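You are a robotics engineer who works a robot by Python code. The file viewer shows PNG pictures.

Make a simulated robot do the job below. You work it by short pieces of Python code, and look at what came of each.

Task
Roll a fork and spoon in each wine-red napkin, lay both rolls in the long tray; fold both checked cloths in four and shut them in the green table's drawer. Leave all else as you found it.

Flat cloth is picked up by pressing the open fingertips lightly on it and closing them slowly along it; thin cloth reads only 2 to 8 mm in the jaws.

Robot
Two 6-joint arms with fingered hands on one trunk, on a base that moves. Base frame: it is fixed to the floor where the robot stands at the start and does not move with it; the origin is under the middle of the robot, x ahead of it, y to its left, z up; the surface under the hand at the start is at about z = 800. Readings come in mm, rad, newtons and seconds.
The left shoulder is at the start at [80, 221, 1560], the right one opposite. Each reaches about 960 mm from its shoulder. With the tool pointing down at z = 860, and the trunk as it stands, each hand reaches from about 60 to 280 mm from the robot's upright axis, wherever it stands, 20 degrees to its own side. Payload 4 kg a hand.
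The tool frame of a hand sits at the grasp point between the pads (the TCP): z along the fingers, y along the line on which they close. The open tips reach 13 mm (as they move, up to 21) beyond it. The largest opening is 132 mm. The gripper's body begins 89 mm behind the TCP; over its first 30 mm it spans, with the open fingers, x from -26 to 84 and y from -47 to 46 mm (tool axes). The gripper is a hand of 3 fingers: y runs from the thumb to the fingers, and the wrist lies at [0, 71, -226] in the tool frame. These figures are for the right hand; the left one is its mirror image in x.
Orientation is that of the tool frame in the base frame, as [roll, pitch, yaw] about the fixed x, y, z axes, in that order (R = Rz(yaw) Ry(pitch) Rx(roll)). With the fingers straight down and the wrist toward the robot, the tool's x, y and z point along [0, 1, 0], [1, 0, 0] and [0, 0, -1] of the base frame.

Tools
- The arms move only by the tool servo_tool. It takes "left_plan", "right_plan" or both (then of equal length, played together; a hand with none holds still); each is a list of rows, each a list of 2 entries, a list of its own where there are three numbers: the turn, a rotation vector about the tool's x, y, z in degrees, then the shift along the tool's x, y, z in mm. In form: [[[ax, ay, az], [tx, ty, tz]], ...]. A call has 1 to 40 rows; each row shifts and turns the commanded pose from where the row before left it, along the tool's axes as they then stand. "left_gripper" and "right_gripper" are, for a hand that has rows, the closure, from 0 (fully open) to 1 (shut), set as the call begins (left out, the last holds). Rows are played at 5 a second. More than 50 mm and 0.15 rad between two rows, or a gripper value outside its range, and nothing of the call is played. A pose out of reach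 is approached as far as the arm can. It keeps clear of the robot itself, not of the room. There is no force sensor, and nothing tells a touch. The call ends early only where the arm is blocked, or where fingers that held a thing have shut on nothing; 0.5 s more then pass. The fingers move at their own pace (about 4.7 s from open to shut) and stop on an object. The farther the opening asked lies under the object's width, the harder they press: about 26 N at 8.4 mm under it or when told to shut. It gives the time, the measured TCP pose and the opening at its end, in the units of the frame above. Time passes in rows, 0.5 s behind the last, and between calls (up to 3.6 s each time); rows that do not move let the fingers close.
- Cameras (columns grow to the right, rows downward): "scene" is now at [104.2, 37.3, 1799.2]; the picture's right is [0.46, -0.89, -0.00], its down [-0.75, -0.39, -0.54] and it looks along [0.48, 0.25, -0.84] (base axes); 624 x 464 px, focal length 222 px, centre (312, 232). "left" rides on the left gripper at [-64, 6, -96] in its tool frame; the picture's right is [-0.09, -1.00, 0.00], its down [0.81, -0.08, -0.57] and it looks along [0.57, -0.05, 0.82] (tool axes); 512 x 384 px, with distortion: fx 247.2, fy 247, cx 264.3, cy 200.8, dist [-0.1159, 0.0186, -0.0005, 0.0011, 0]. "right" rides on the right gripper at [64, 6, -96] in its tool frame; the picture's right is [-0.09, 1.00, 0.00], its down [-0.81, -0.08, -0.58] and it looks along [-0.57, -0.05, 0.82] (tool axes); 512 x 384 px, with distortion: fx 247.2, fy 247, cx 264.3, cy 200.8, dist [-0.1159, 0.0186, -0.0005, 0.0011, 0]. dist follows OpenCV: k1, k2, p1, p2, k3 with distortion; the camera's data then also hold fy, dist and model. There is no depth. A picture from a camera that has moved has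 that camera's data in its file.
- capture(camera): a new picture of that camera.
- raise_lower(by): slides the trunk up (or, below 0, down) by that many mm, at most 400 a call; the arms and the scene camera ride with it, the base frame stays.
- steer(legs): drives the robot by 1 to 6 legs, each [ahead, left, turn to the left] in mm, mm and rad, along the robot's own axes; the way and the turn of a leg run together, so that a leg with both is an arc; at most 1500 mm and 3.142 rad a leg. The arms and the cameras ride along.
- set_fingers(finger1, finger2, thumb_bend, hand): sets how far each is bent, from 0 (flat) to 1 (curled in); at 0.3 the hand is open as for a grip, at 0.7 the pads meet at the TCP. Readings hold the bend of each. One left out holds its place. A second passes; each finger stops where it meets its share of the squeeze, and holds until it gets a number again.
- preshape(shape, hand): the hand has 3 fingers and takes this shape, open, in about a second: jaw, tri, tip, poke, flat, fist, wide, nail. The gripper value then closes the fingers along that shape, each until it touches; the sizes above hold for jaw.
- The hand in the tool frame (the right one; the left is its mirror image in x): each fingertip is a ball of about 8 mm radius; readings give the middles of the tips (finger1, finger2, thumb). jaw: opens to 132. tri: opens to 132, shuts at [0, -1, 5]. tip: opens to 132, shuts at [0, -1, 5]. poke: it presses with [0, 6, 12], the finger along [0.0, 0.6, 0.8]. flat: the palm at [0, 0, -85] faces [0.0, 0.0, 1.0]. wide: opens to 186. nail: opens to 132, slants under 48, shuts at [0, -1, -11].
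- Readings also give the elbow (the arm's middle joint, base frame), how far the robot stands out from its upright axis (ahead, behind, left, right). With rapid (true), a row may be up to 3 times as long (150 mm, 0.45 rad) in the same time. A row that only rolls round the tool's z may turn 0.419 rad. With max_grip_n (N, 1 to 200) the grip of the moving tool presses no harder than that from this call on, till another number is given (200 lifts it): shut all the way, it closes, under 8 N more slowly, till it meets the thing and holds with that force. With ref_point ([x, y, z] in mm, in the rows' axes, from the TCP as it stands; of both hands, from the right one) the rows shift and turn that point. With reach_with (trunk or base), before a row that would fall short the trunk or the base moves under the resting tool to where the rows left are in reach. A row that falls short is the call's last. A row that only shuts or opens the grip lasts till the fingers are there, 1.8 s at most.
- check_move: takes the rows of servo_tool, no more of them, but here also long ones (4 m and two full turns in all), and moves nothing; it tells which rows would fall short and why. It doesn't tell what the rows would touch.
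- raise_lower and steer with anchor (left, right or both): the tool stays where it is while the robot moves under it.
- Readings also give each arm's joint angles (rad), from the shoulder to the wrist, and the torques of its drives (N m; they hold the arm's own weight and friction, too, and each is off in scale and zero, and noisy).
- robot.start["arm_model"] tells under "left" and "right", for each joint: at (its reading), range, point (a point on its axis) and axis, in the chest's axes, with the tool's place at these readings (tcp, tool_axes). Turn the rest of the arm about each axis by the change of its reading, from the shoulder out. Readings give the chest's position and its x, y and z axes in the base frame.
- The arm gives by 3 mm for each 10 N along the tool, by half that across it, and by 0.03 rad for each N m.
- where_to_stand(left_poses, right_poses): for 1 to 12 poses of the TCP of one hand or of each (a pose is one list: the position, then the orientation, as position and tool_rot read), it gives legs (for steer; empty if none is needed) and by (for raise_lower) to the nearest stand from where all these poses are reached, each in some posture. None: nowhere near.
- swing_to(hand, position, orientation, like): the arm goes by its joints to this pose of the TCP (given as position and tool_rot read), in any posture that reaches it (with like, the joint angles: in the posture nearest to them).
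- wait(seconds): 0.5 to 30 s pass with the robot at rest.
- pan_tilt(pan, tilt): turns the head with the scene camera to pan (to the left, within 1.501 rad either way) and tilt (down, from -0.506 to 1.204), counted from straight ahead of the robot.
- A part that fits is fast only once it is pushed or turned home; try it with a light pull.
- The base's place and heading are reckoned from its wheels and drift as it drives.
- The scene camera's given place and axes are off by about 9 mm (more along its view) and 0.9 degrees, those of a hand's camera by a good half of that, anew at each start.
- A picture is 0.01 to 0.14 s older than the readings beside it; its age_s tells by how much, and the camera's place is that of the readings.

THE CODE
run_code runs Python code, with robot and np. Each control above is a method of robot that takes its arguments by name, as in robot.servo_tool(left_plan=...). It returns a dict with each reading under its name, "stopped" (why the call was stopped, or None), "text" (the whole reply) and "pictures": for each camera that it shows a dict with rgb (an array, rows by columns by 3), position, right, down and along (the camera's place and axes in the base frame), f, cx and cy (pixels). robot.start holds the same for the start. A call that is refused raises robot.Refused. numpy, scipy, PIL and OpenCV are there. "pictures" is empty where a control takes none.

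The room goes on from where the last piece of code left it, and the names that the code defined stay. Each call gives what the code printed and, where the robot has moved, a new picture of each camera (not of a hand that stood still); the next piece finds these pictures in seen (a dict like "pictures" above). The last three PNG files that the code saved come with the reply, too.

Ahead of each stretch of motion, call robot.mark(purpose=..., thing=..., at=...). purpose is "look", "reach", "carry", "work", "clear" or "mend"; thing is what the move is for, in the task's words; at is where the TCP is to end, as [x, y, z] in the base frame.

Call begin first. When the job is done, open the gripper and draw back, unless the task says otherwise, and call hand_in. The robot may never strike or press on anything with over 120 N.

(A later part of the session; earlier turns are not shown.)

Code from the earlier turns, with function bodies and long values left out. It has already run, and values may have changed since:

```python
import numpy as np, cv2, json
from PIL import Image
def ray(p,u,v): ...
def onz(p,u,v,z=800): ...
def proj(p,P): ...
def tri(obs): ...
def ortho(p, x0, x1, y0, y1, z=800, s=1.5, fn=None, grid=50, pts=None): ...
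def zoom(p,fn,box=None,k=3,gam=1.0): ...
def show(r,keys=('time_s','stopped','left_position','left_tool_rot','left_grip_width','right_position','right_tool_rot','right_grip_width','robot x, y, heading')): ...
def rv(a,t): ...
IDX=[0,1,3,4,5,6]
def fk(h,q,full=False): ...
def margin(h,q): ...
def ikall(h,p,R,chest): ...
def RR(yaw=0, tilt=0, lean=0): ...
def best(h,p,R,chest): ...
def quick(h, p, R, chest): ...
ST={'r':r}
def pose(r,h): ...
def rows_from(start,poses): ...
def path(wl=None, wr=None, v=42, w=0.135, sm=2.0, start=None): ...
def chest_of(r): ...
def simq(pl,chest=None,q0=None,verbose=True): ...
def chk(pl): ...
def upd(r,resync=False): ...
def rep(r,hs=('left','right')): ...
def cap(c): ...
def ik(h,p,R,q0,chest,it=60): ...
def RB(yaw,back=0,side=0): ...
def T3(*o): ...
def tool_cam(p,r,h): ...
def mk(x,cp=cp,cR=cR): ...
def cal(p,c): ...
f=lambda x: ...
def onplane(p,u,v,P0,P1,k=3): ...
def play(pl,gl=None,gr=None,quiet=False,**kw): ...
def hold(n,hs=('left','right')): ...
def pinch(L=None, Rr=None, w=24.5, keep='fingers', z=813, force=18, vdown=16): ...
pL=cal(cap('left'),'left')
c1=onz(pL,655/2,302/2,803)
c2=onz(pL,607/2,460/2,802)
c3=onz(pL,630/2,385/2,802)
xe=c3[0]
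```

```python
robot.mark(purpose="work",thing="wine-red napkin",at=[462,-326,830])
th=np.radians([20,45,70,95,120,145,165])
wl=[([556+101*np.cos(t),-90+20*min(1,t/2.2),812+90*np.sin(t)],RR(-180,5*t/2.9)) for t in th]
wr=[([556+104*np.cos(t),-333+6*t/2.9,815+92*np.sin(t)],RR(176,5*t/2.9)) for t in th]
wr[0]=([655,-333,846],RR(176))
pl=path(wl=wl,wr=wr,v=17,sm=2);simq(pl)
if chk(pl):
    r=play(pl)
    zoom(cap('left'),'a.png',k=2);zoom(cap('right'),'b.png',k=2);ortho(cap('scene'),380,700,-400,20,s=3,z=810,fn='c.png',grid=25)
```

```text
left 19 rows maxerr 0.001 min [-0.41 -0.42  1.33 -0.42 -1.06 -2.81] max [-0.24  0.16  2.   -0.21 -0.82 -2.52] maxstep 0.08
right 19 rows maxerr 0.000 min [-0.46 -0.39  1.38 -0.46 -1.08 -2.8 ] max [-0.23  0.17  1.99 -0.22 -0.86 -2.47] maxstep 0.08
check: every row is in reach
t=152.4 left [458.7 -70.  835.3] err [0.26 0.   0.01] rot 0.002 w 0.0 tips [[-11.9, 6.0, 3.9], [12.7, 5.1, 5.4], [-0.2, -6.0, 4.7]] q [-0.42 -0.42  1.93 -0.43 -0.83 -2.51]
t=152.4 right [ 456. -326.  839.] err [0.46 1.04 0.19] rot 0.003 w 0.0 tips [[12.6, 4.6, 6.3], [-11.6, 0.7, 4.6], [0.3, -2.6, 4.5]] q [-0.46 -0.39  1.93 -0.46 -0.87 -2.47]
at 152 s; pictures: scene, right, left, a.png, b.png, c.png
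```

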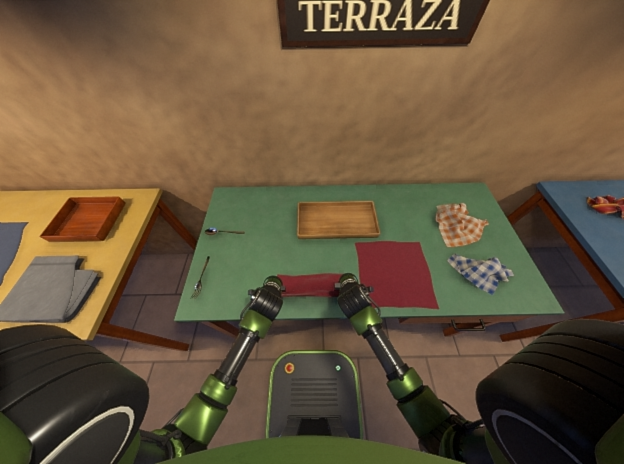

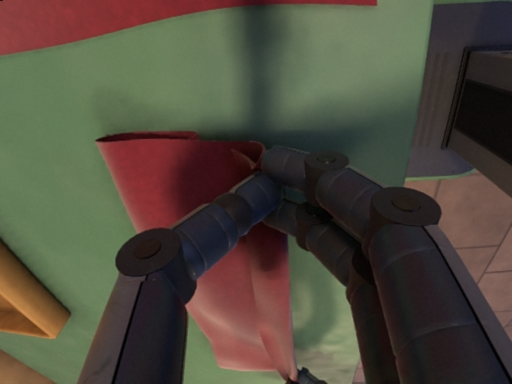

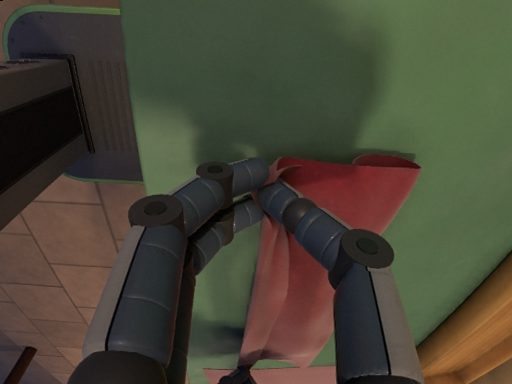

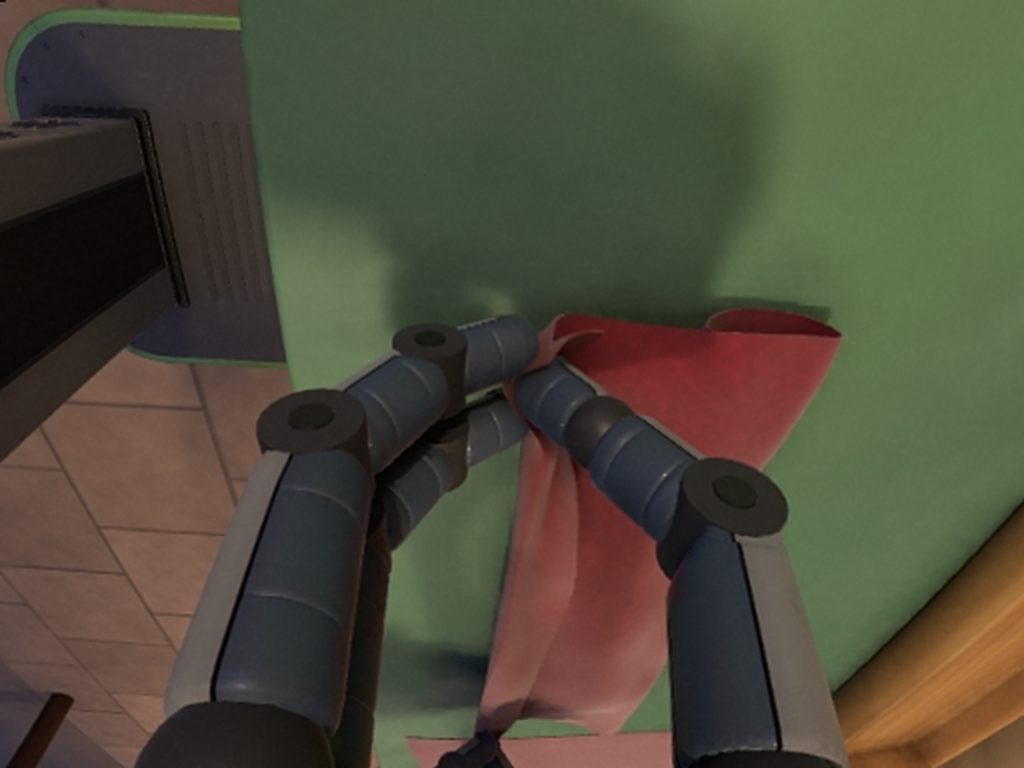

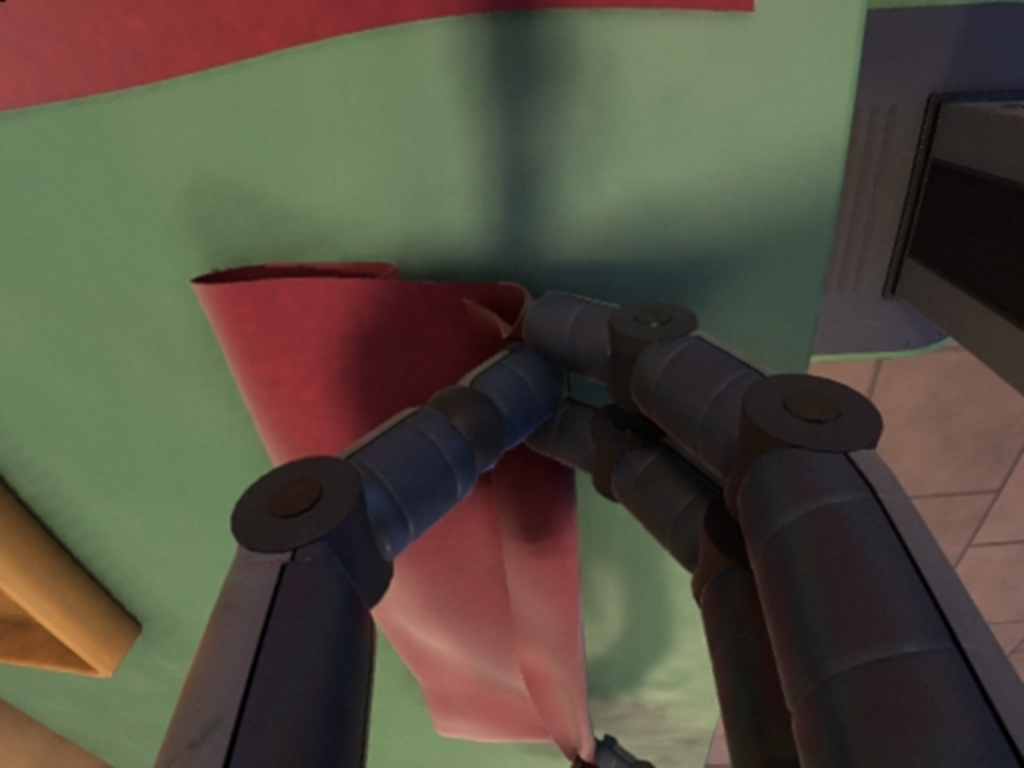

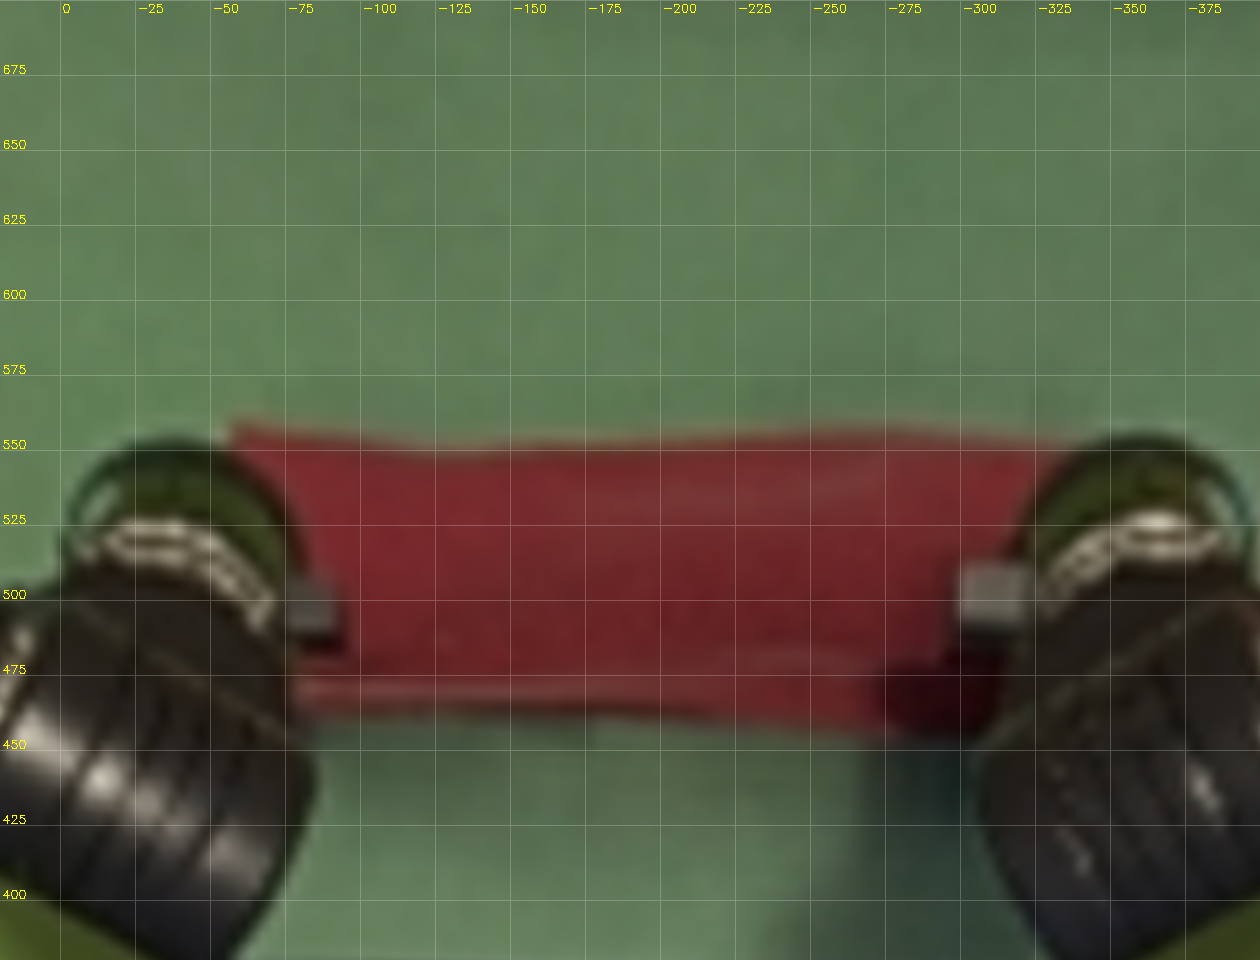

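```python
r=play(path(wl=[([457,-70,820],RR(-180,5))],wr=[([457,-326,821],RR(176,5))],v=9,sm=1))
robot.mark(purpose="clear",thing="wine-red napkin",at=[520,-275,870])
r=play(hold(2),gl=0.82,gr=0.82)
pl=path(wl=[([448,-70,850],RR(-180,3)),([480,-85,880],RR(-180)),([522,-105,880],RR(-181))],wr=[([448,-326,850],RR(176,3)),([480,-305,880],RR(177)),([522,-272,880],RR(178))],v=20);simq(pl)
if chk(pl):
    r=play(pl,gl=0.48,gr=0.48)
    pL=cal(cap('left'),'left');pR=cal(cap('right'),'right');sc=cap('scene')
    zoom(pL,'a.png',k=2);zoom(pR,'b.png',k=2)
    Image.fromarray(np.vstack([ortho(pL,410,600,-400,20,s=3,z=806,grid=25),ortho(pR,410,600,-400,20,s=3,z=806,grid=25)])).save('c.png')
```

```text
t=153.5 left [457.2 -70.  819.8] err [ 0.2  0.  -0.2] rot 0.004 w 0.0 tips [[-11.9, 6.0, 3.9], [12.7, 5.1, 5.4], [-0.2, -6.0, 4.7]] q [-0.42 -0.42  1.89 -0.45 -0.79 -2.48]
t=153.5 right [ 457.3 -324.8  821.2] err [0.3 1.2 0.2] rot 0.004 w 0.0 tips [[12.6, 4.6, 6.3], [-11.6, 0.7, 4.6], [0.3, -2.6, 4.5]] q [-0.46 -0.38  1.86 -0.48 -0.83 -2.44]
t=154.7 left [457.  -69.8 819.9] err [ 0.   0.2 -0.1] rot 0.004 w 24.2 tips [[-11.5, 19.9, 5.0], [12.2, 19.6, 5.0], [0.0, -20.7, 4.1]] q [-0.42 -0.42  1.89 -0.45 -0.79 -2.48]
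t=154.7 right [ 457.2 -324.9  821.1] err [0.2 1.1 0.1] rot 0.004 w 24.0 tips [[11.6, 19.8, 4.9], [-12.3, 19.6, 5.7], [0.9, -21.1, 4.4]] q [-0.46 -0.38  1.87 -0.48 -0.83 -2.44]
left 9 rows maxerr 0.001 min [-0.41 -0.42  1.89 -0.43 -1.07 -2.68] max [-0.39 -0.19  2.   -0.29 -0.8  -2.5 ] maxstep 0.07
right 9 rows maxerr 0.000 min [-0.49 -0.38  1.84 -0.47 -1.1  -2.6 ] max [-0.45 -0.13  1.97 -0.34 -0.84 -2.45] maxstep 0.06
check: every row is in reach
t=156.9 left [ 521.9 -104.7  879.9] err [-0.1  0.3 -0.1] rot 0.005 w 68.4 tips [[-11.8, 42.3, 5.5], [12.3, 42.1, 5.5], [0.6, -42.6, 4.5]] q [-0.4  -0.2   1.91 -0.3  -1.08 -2.67]
t=156.9 right [ 522.6 -271.7  880. ] err [0.6 0.3 0. ] rot 0.005 w 68.6 tips [[12.5, 42.6, 5.2], [-12.4, 41.9, 6.8], [0.6, -42.8, 4.3]] q [-0.5  -0.14  1.86 -0.35 -1.11 -2.59]
at 157 s; pictures: scene, right, left, a.png, b.png, c.png
```

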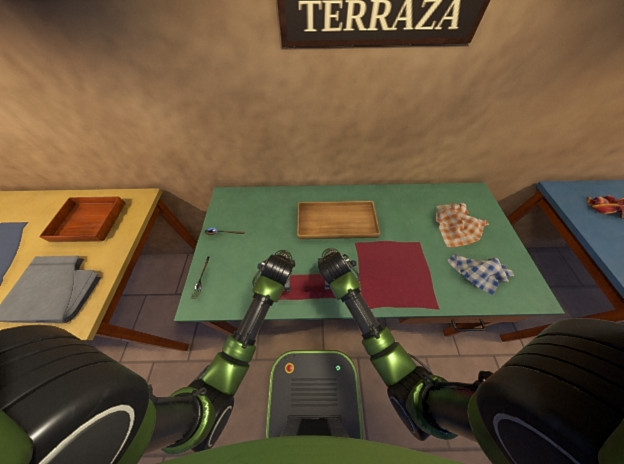

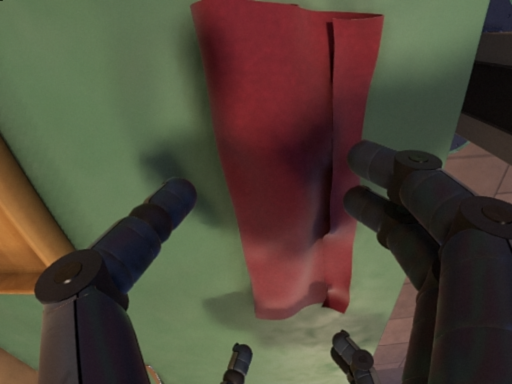

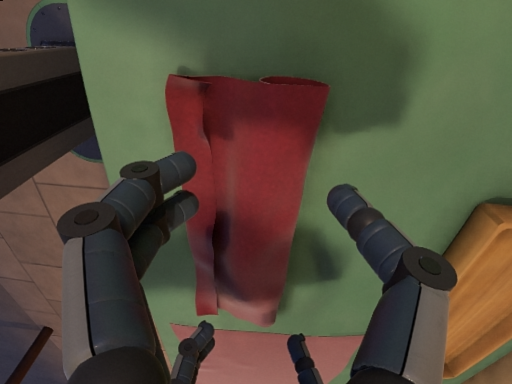

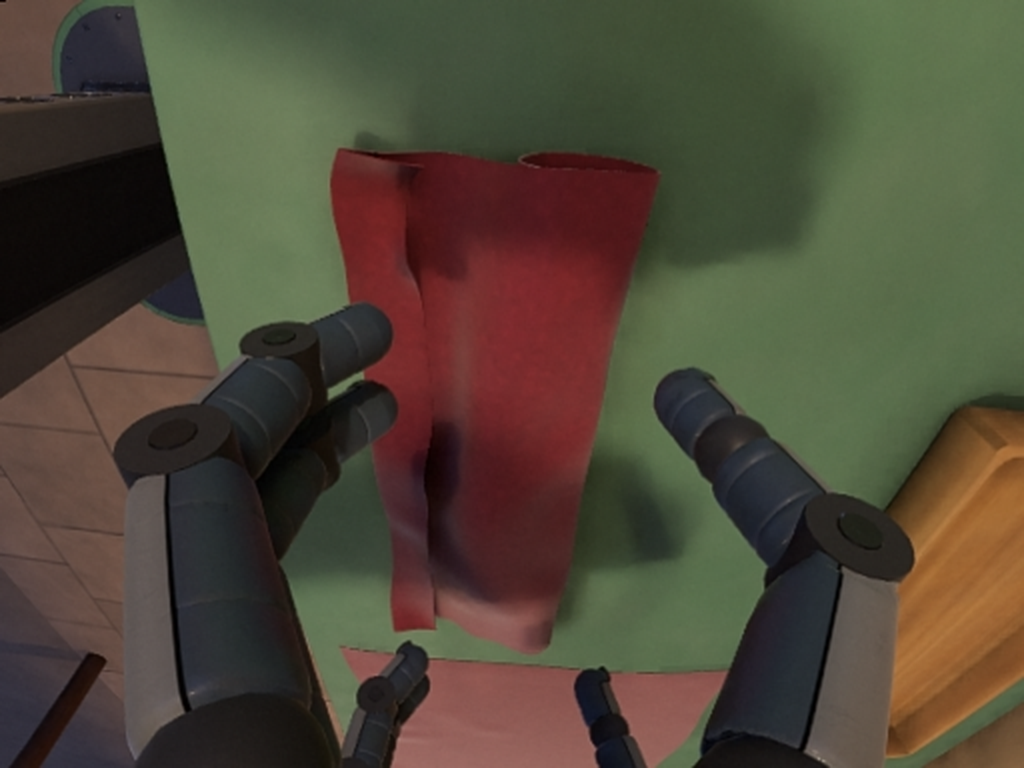

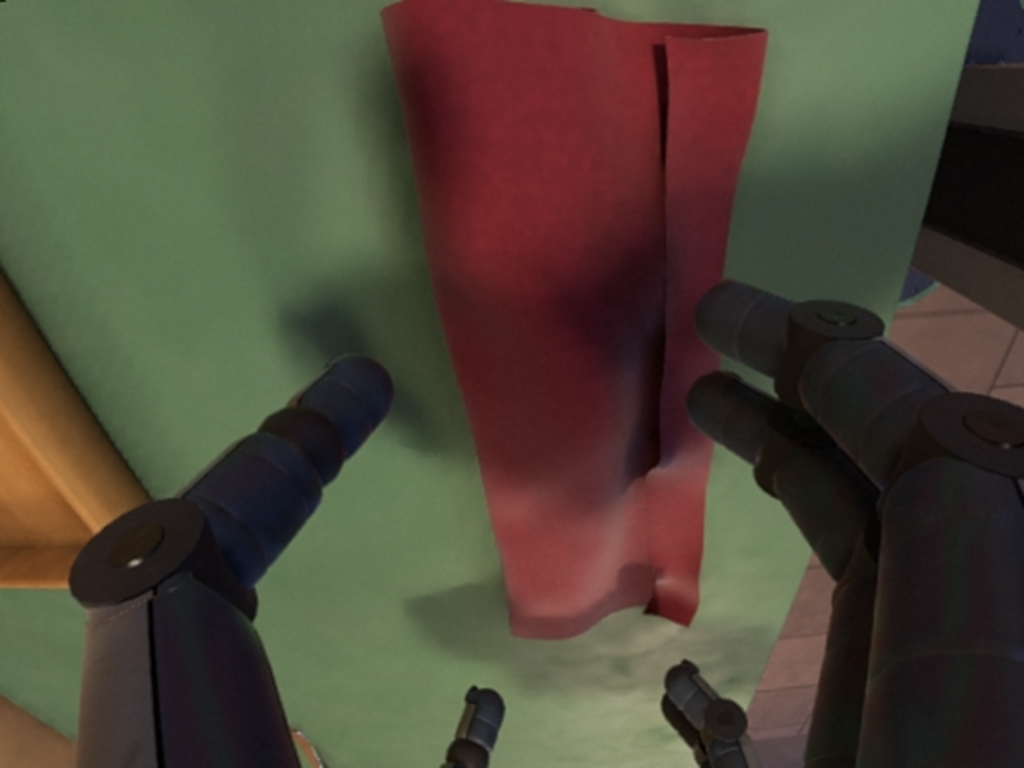

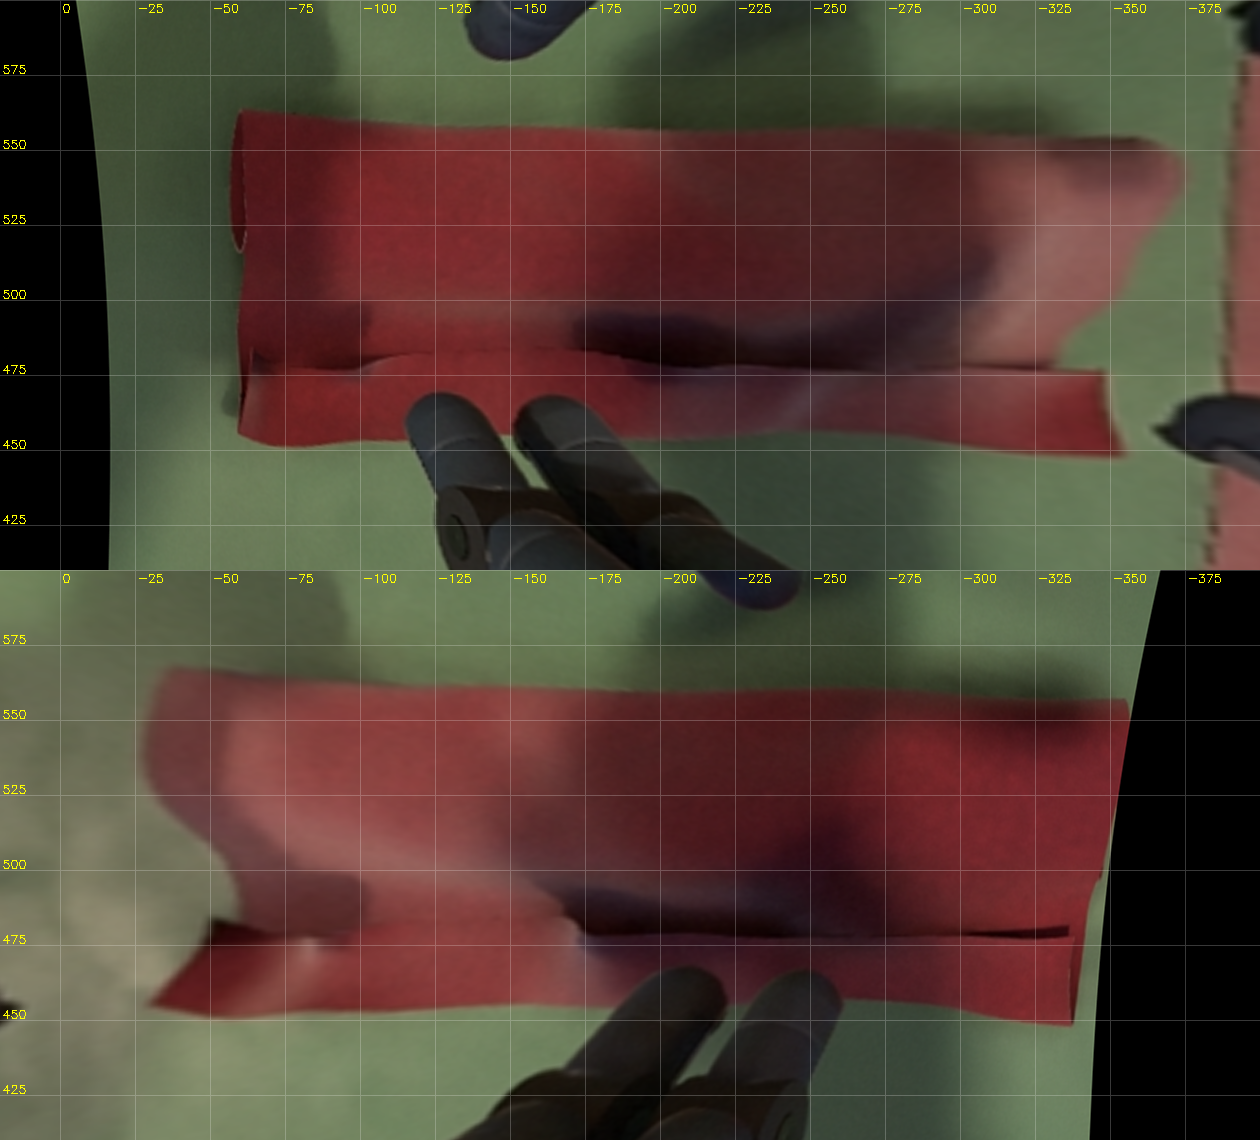

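```python
RL=RR(-181);RRt=RR(178)
robot.mark(purpose="reach",thing="napkin roll",at=[523,-268,817])
pl=path(wl=[([531,-108,845],RL),([531,-108,815.5],RL,10)],wr=[([529,-268,845],RRt),([529,-268,816.5],RRt,10)],v=20,sm=1)
r=play(pl)
n=13
pl={'left':[(np.array([531-16*min(1,(i+1)/10),-108,815.5]),RL) for i in range(n)],'right':[(np.array([529-5*min(1,(i+1)/4),-268,816.5]),RRt) for i in range(n)]}
r=play(pl,gl=1,gr=1,max_grip_n=10)
zoom(cap('left'),'a.png',k=2);zoom(cap('right'),'b.png',k=2)
```

```text
t=158.6 left [ 531.5 -107.5  815.5] err [0.5 0.5 0. ] rot 0.005 w 68.4 tips [[-11.8, 42.3, 5.5], [12.3, 42.1, 5.5], [0.6, -42.6, 4.5]] q [-0.4  -0.16  1.69 -0.34 -0.9  -2.6 ]
t=158.6 right [ 529.9 -267.3  816.5] err [0.9 0.7 0. ] rot 0.004 w 68.6 tips [[12.5, 42.6, 5.2], [-12.4, 41.9, 6.8], [0.6, -42.8, 4.3]] q [-0.5  -0.11  1.64 -0.4  -0.94 -2.5 ]
t=161.7 left [ 515.7 -107.4  816.4] err [0.7 0.6 0.9] rot 0.004 w 0.0 tips [[-11.9, 8.8, 5.8], [12.7, 7.1, 7.0], [-0.6, -13.9, 4.6]] q [-0.42 -0.2   1.72 -0.35 -0.91 -2.58]
t=161.7 right [ 525.2 -266.9  816.5] err [1.2 1.1 0. ] rot 0.003 w 30.1 tips [[12.0, 4.2, 6.0], [-12.0, 30.6, 4.6], [-0.5, -30.6, 4.5]] q [-0.5  -0.12  1.65 -0.4  -0.94 -2.49]
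at 162 s; pictures: scene, right, left, a.png, b.png
```

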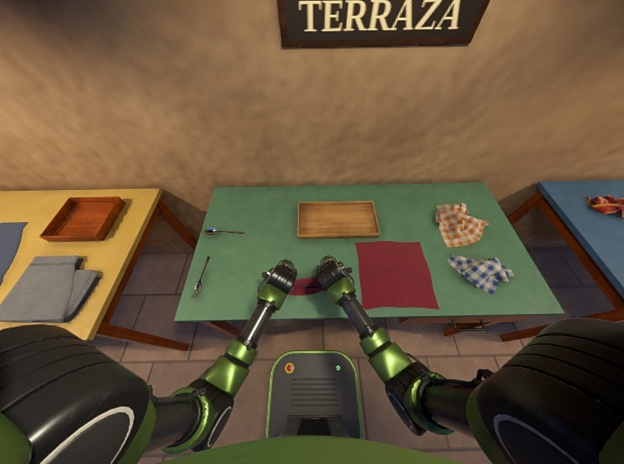

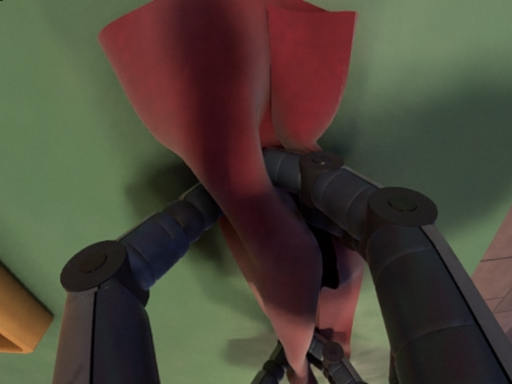

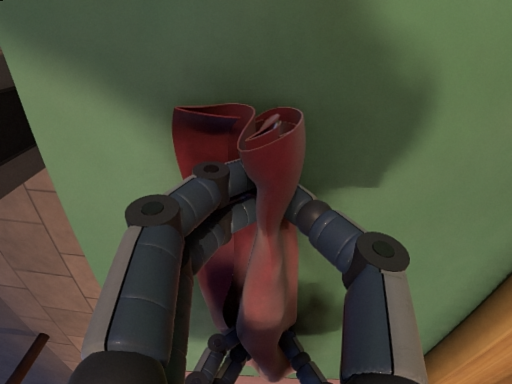

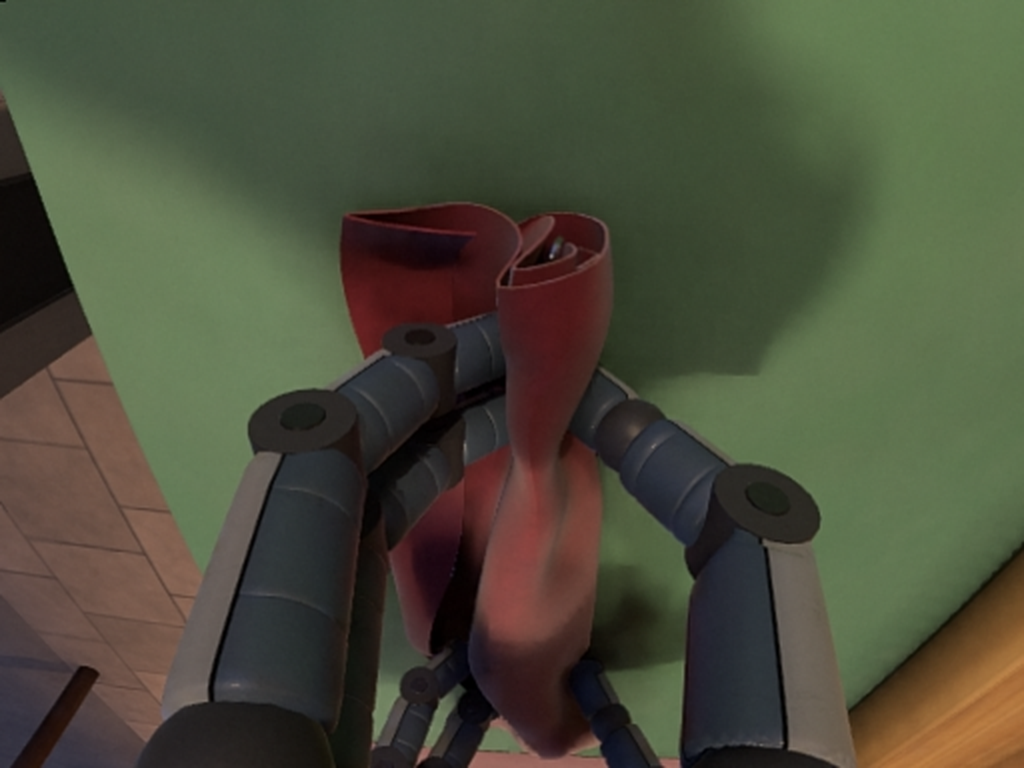

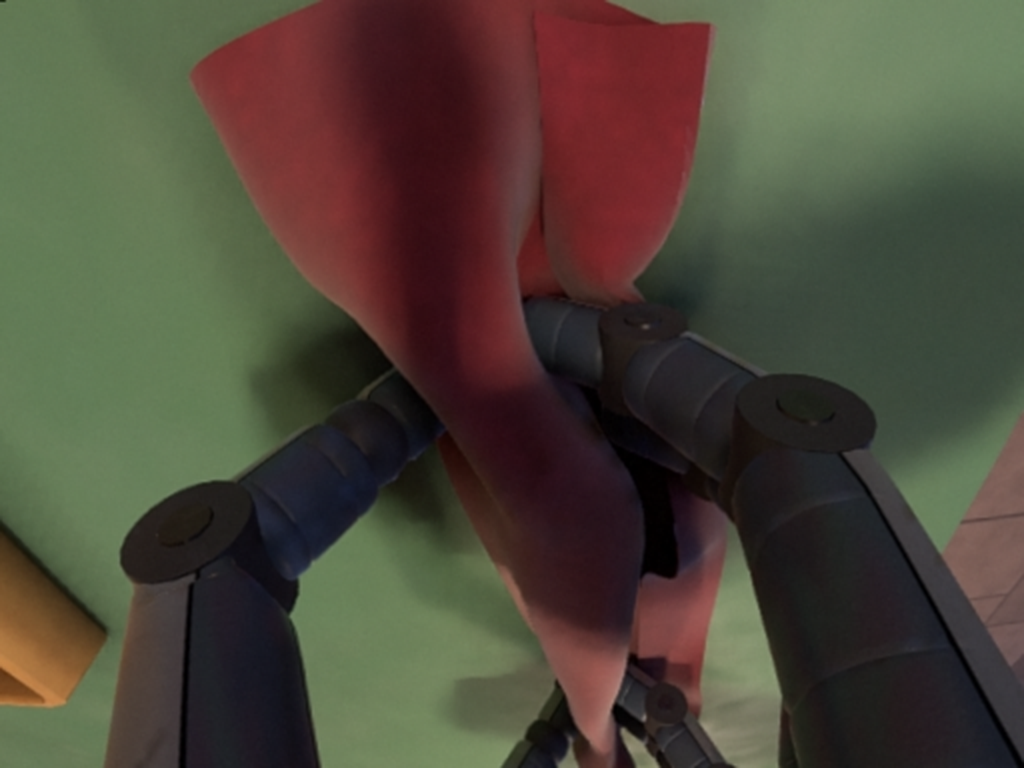

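```python
robot.mark(purpose="carry",thing="napkin roll",at=[530,-268,905])
r=play(path(wl=[([516,-107,848],RL)],wr=[([523,-268,848],RRt)],v=9,sm=1))
zoom(cap('left'),'a.png',k=2);zoom(cap('right'),'b.png',k=2)
```

```text
t=163.8 left [ 515.8 -106.2  847.4] err [-0.2  0.8 -0.6] rot 0.005 w 1.1 tips [[-11.8, 7.5, 5.6], [11.9, 5.7, 6.1], [0.3, -12.1, 4.7]] q [-0.41 -0.21  1.83 -0.33 -0.99 -2.62]
t=163.8 right [ 523.7 -266.9  848. ] err [0.7 1.1 0. ] rot 0.003 w 14.5 tips [[12.7, 1.1, 6.3], [-12.5, 14.4, 3.1], [-0.4, -18.0, 2.7]] q [-0.51 -0.13  1.75 -0.38 -1.03 -2.53]
at 164 s; pictures: scene, right, left, a.png, b.png
```

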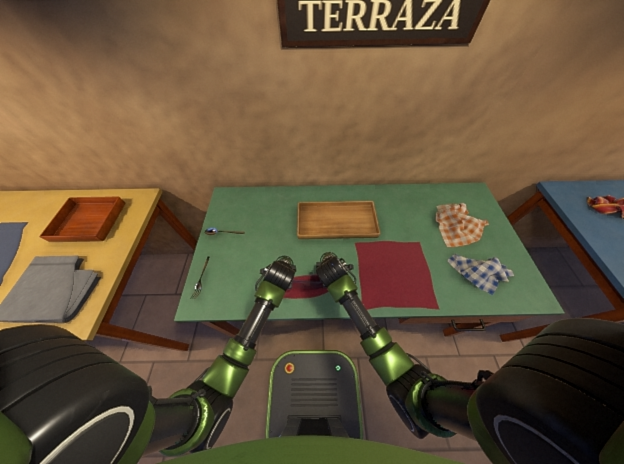

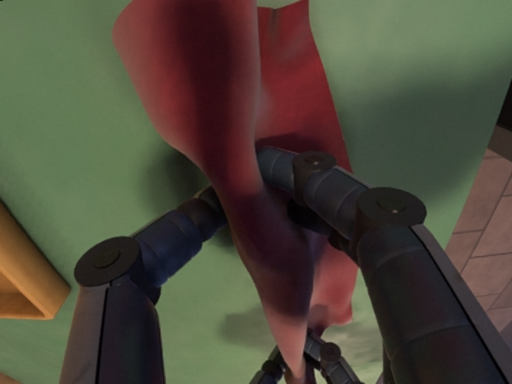

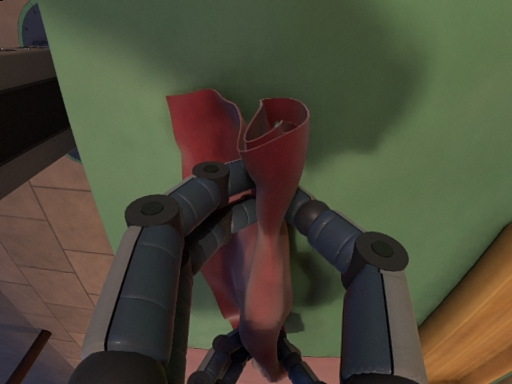

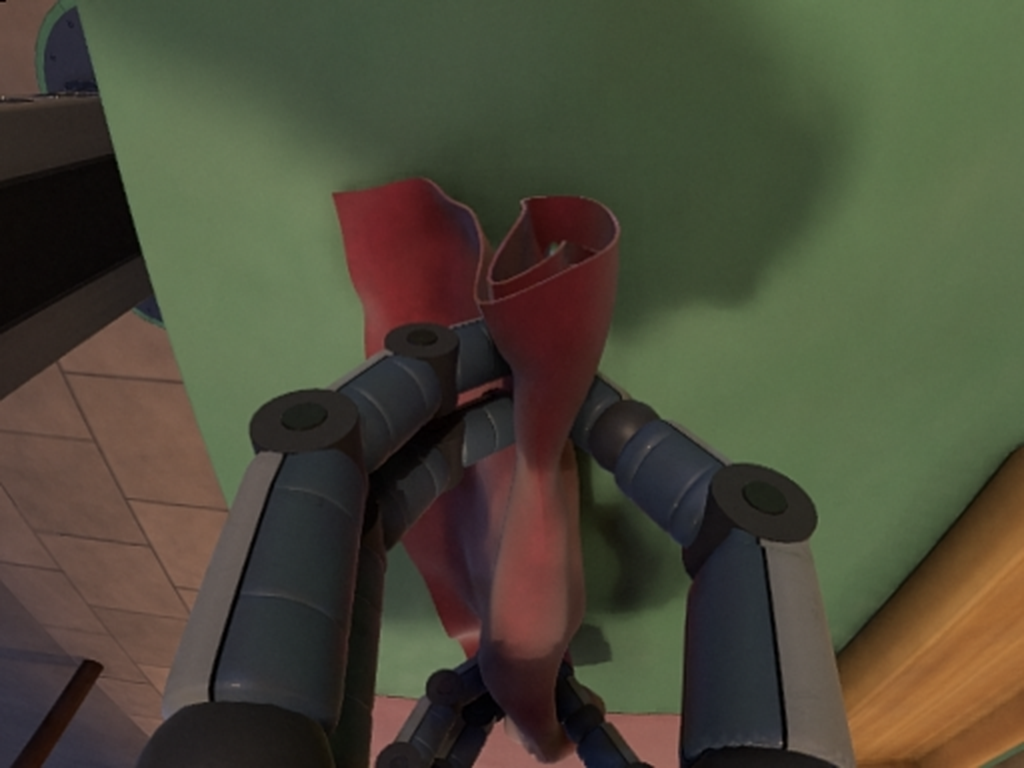

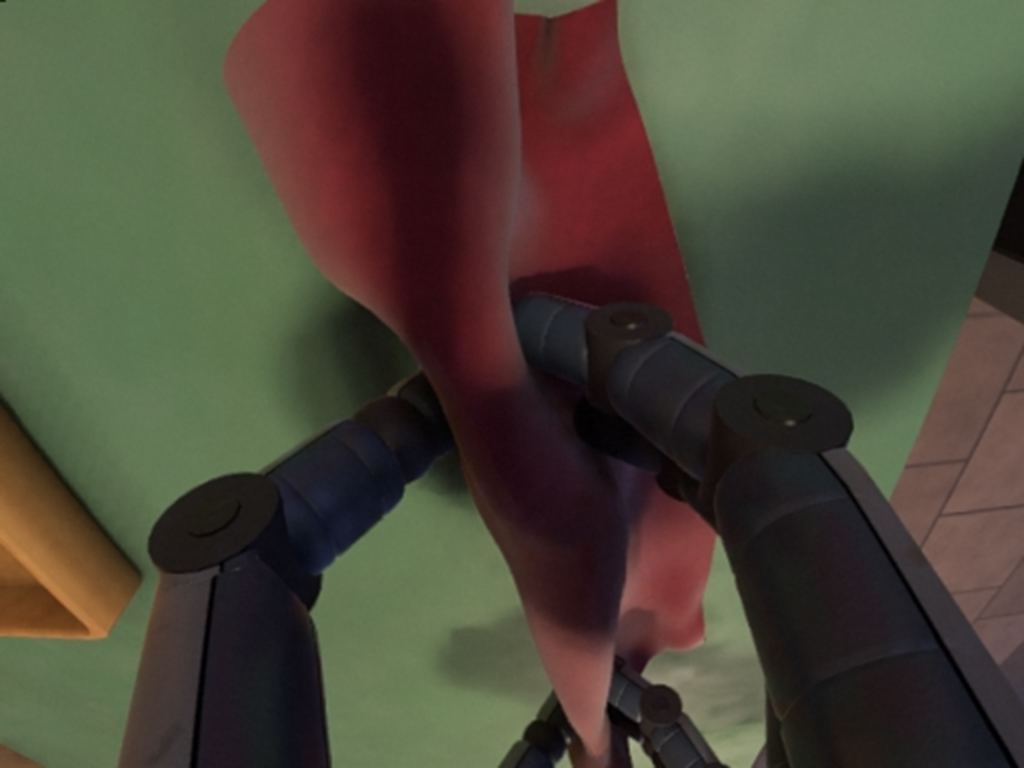

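```python
sc=cap('scene')
Image.fromarray(np.vstack([ortho(sc,700,1000,-600,-100,s=2.6,z=830,grid=25),ortho(sc,700,1000,-600,-100,s=2.6,z=803,grid=25)])).save('a.png')
for ch in((200,-312,1470,-0.031),(200,-312,1400,-0.031),(170,-312,1380,-0.031)):
  for h,y,yaw in(('left',-232,-181),('right',-393,178)):
    print(ch,h,[(lambda a:(a[0][IDX].round(2).tolist(),round(a[1],3)))(ik(h,[x,y,z],RR(yaw,t),ST['r'][h+'_joint angles'],ch)) for x,z,t in((880,825,0),(880,825,-15),(915,900,0))])
```

```text
(200, -312, 1470, -0.031) left [([-0.22, 0.52, 0.82, -0.24, -0.67, -2.77], np.float64(0.0)), ([-0.2, 0.87, 0.21, -0.15, -0.65, -2.83], np.float64(0.025)), ([-0.21, 0.58, 0.94, -0.19, -0.85, -2.85], np.float64(0.0))]
(200, -312, 1470, -0.031) right [([-0.29, 0.6, 0.69, -0.32, -0.64, -2.65], np.float64(0.0)), ([-0.27, 0.88, 0.21, -0.19, -0.65, -2.75], np.float64(0.059)), ([-0.28, 0.65, 0.83, -0.25, -0.82, -2.75], np.float64(0.0))]
(200, -312, 1400, -0.031) left [([-0.22, 0.46, 1.12, -0.19, -0.91, -2.84], np.float64(0.0)), ([-0.2, 0.69, 0.77, -0.1, -1.04, -2.9], np.float64(0.0)), ([-0.21, 0.57, 1.16, -0.16, -1.06, -2.89], np.float64(0.0))]
(200, -312, 1400, -0.031) right [([-0.29, 0.52, 1.03, -0.25, -0.89, -2.75], np.float64(0.0)), ([-0.27, 0.77, 0.62, -0.14, -0.98, -2.82], np.float64(0.0)), ([-0.28, 0.62, 1.07, -0.21, -1.03, -2.81], np.float64(0.0))]
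(170, -312, 1380, -0.031) left [([-0.21, 0.56, 1.03, -0.18, -0.91, -2.86], np.float64(0.0)), ([-0.19, 0.83, 0.57, -0.1, -0.98, -2.9], np.float64(0.0)), ([-0.19, 0.67, 1.04, -0.15, -1.04, -2.9], np.float64(0.0))]
(170, -312, 1380, -0.031) right [([-0.28, 0.62, 0.93, -0.24, -0.88, -2.77], np.float64(0.001)), ([-0.26, 1.01, 0.21, -0.15, -0.8, -2.8], np.float64(0.004)), ([-0.27, 0.73, 0.94, -0.21, -1.01, -2.82], np.float64(0.0))]
at 167 s; pictures: a.png
```

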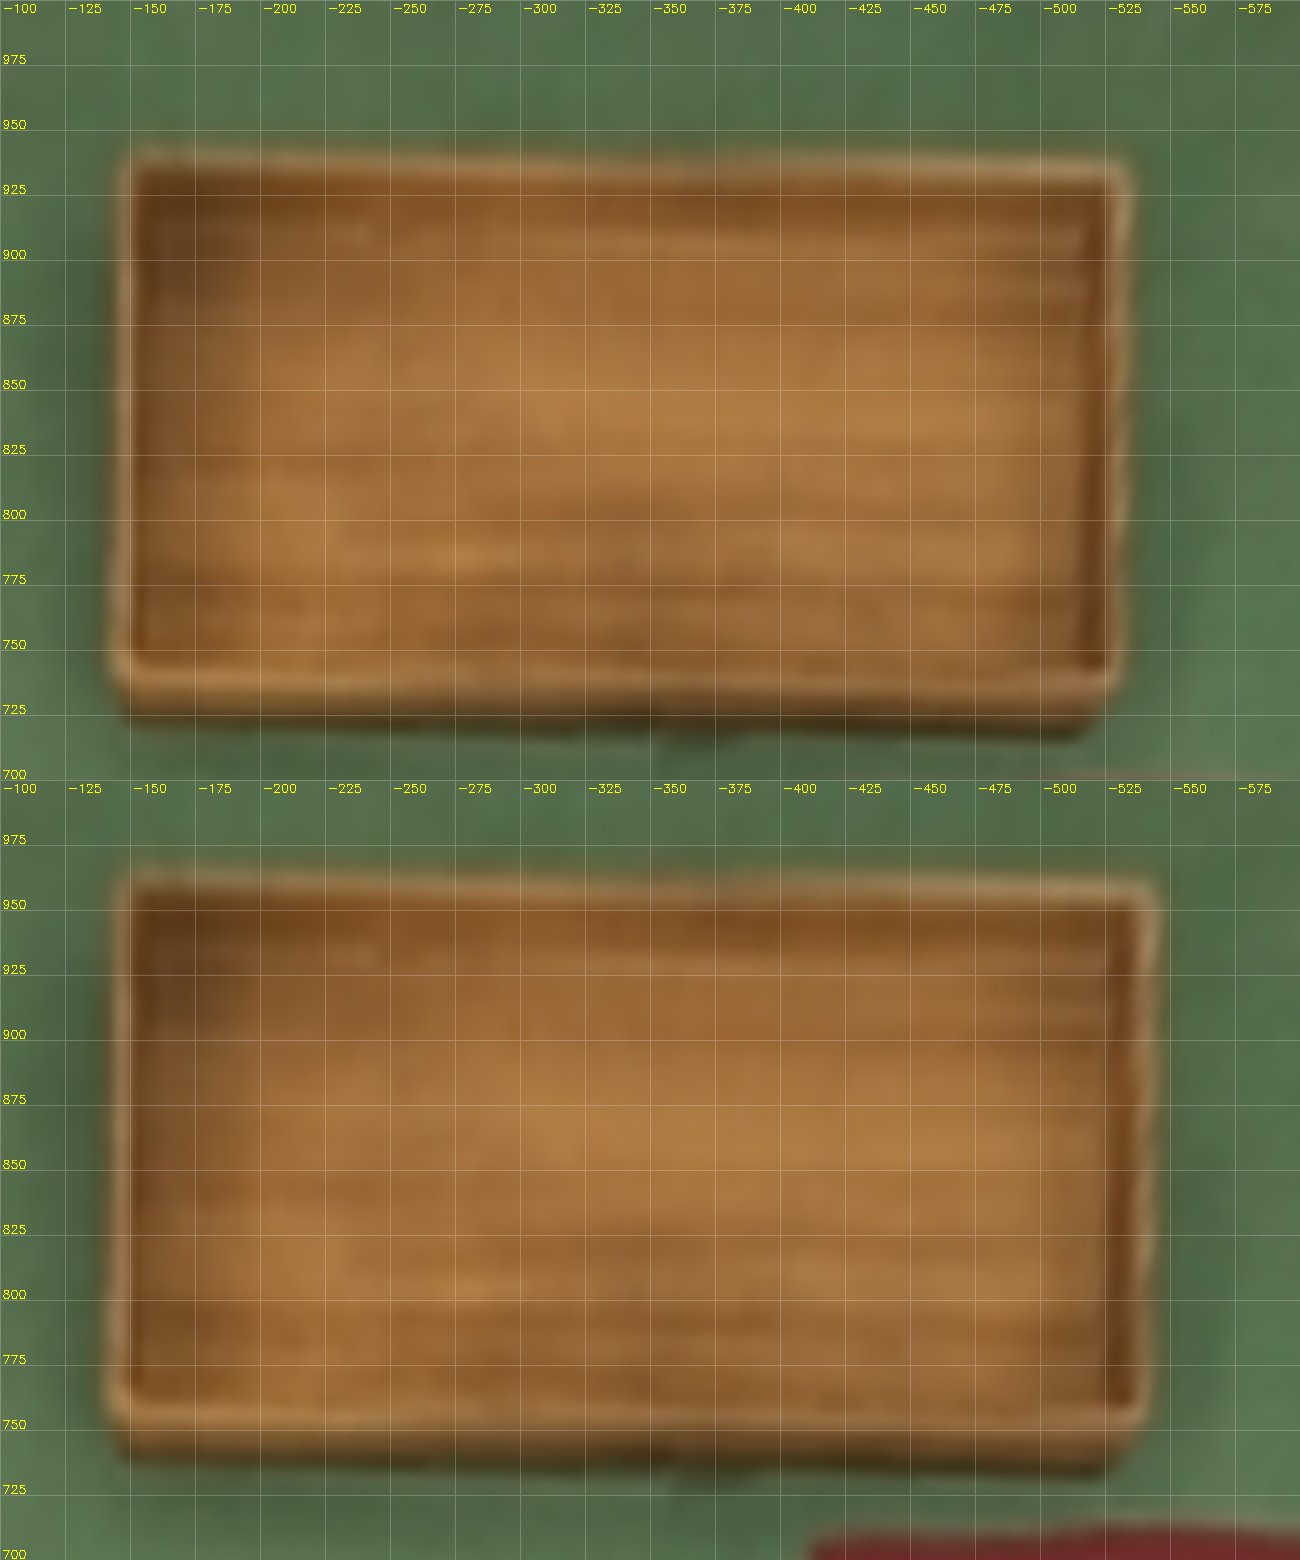

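```python
robot.mark(purpose="carry",thing="napkin roll",at=[925,-398,895])
pl=path(wl=[([530,-107,915],RL),([650,-109,950],RL),([806,-112,965],RR(-181,6))],wr=[([533,-268,915],RRt),([650,-270,950],RRt),([806,-273,965],RR(178,6))],v=32,sm=3);simq(pl)
if chk(pl):
    r=play(pl)
    r=upd(robot.steer(legs=[[122,-118,0]]),True);show(r)
    r=upd(robot.raise_lower(by=-68),True);show(r)
    zoom(cap('left'),'a.png',k=2);zoom(cap('right'),'b.png',k=2)
```

```text
left 14 rows maxerr 0.001 min [-0.41 -0.2   1.22 -0.31 -1.21 -2.87] max [-0.21  0.51  1.92 -0.19 -0.95 -2.64] maxstep 0.11
right 14 rows maxerr 0.001 min [-0.5  -0.12  1.13 -0.37 -1.22 -2.79] max [-0.29  0.57  1.86 -0.25 -0.94 -2.55] maxstep 0.11
check: every row is in reach
t=170.6 left [ 806.2 -110.7  964.2] err [ 0.2  1.3 -0.8] rot 0.003 w 0.7 tips [[-12.2, 7.4, 5.2], [11.9, 5.7, 6.1], [-0.3, -9.6, 3.8]] q [-0.21  0.49  1.26 -0.2  -0.97 -2.87]
t=170.6 right [ 806.9 -272.3  964.6] err [ 0.9  0.7 -0.4] rot 0.006 w 13.2 tips [[12.7, 1.1, 6.3], [-12.1, 13.4, 2.8], [-0.1, -16.7, 2.3]] q [-0.29  0.55  1.17 -0.27 -0.95 -2.78]
{'time_s': 177.4, 'stopped': None, 'left_position': [925.9, -231.1, 964.1], 'left_tool_rot': [-3.035, 0.002, -1.586], 'left_grip_width': 0.2, 'right_position': [926.1, -392.3, 964.9], 'right_tool_rot': [-3.039, -0.003, -1.606], 'right_grip_width': 13.2, 'robot x, y, heading': [204.5, -317.0, -0.028]}
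{'time_s': 178.9, 'stopped': None, 'left_position': [925.9, -230.9, 897.0], 'left_tool_rot': [-3.035, 0.002, -1.586], 'left_grip_width': 0.2, 'right_position': [925.5, -392.2, 897.7], 'right_tool_rot': [-3.039, -0.003, -1.606], 'right_grip_width': 13.2, 'robot x, y, heading': [204.5, -317.1, -0.028]}
at 179 s; pictures: scene, right, left, a.png, b.png
```

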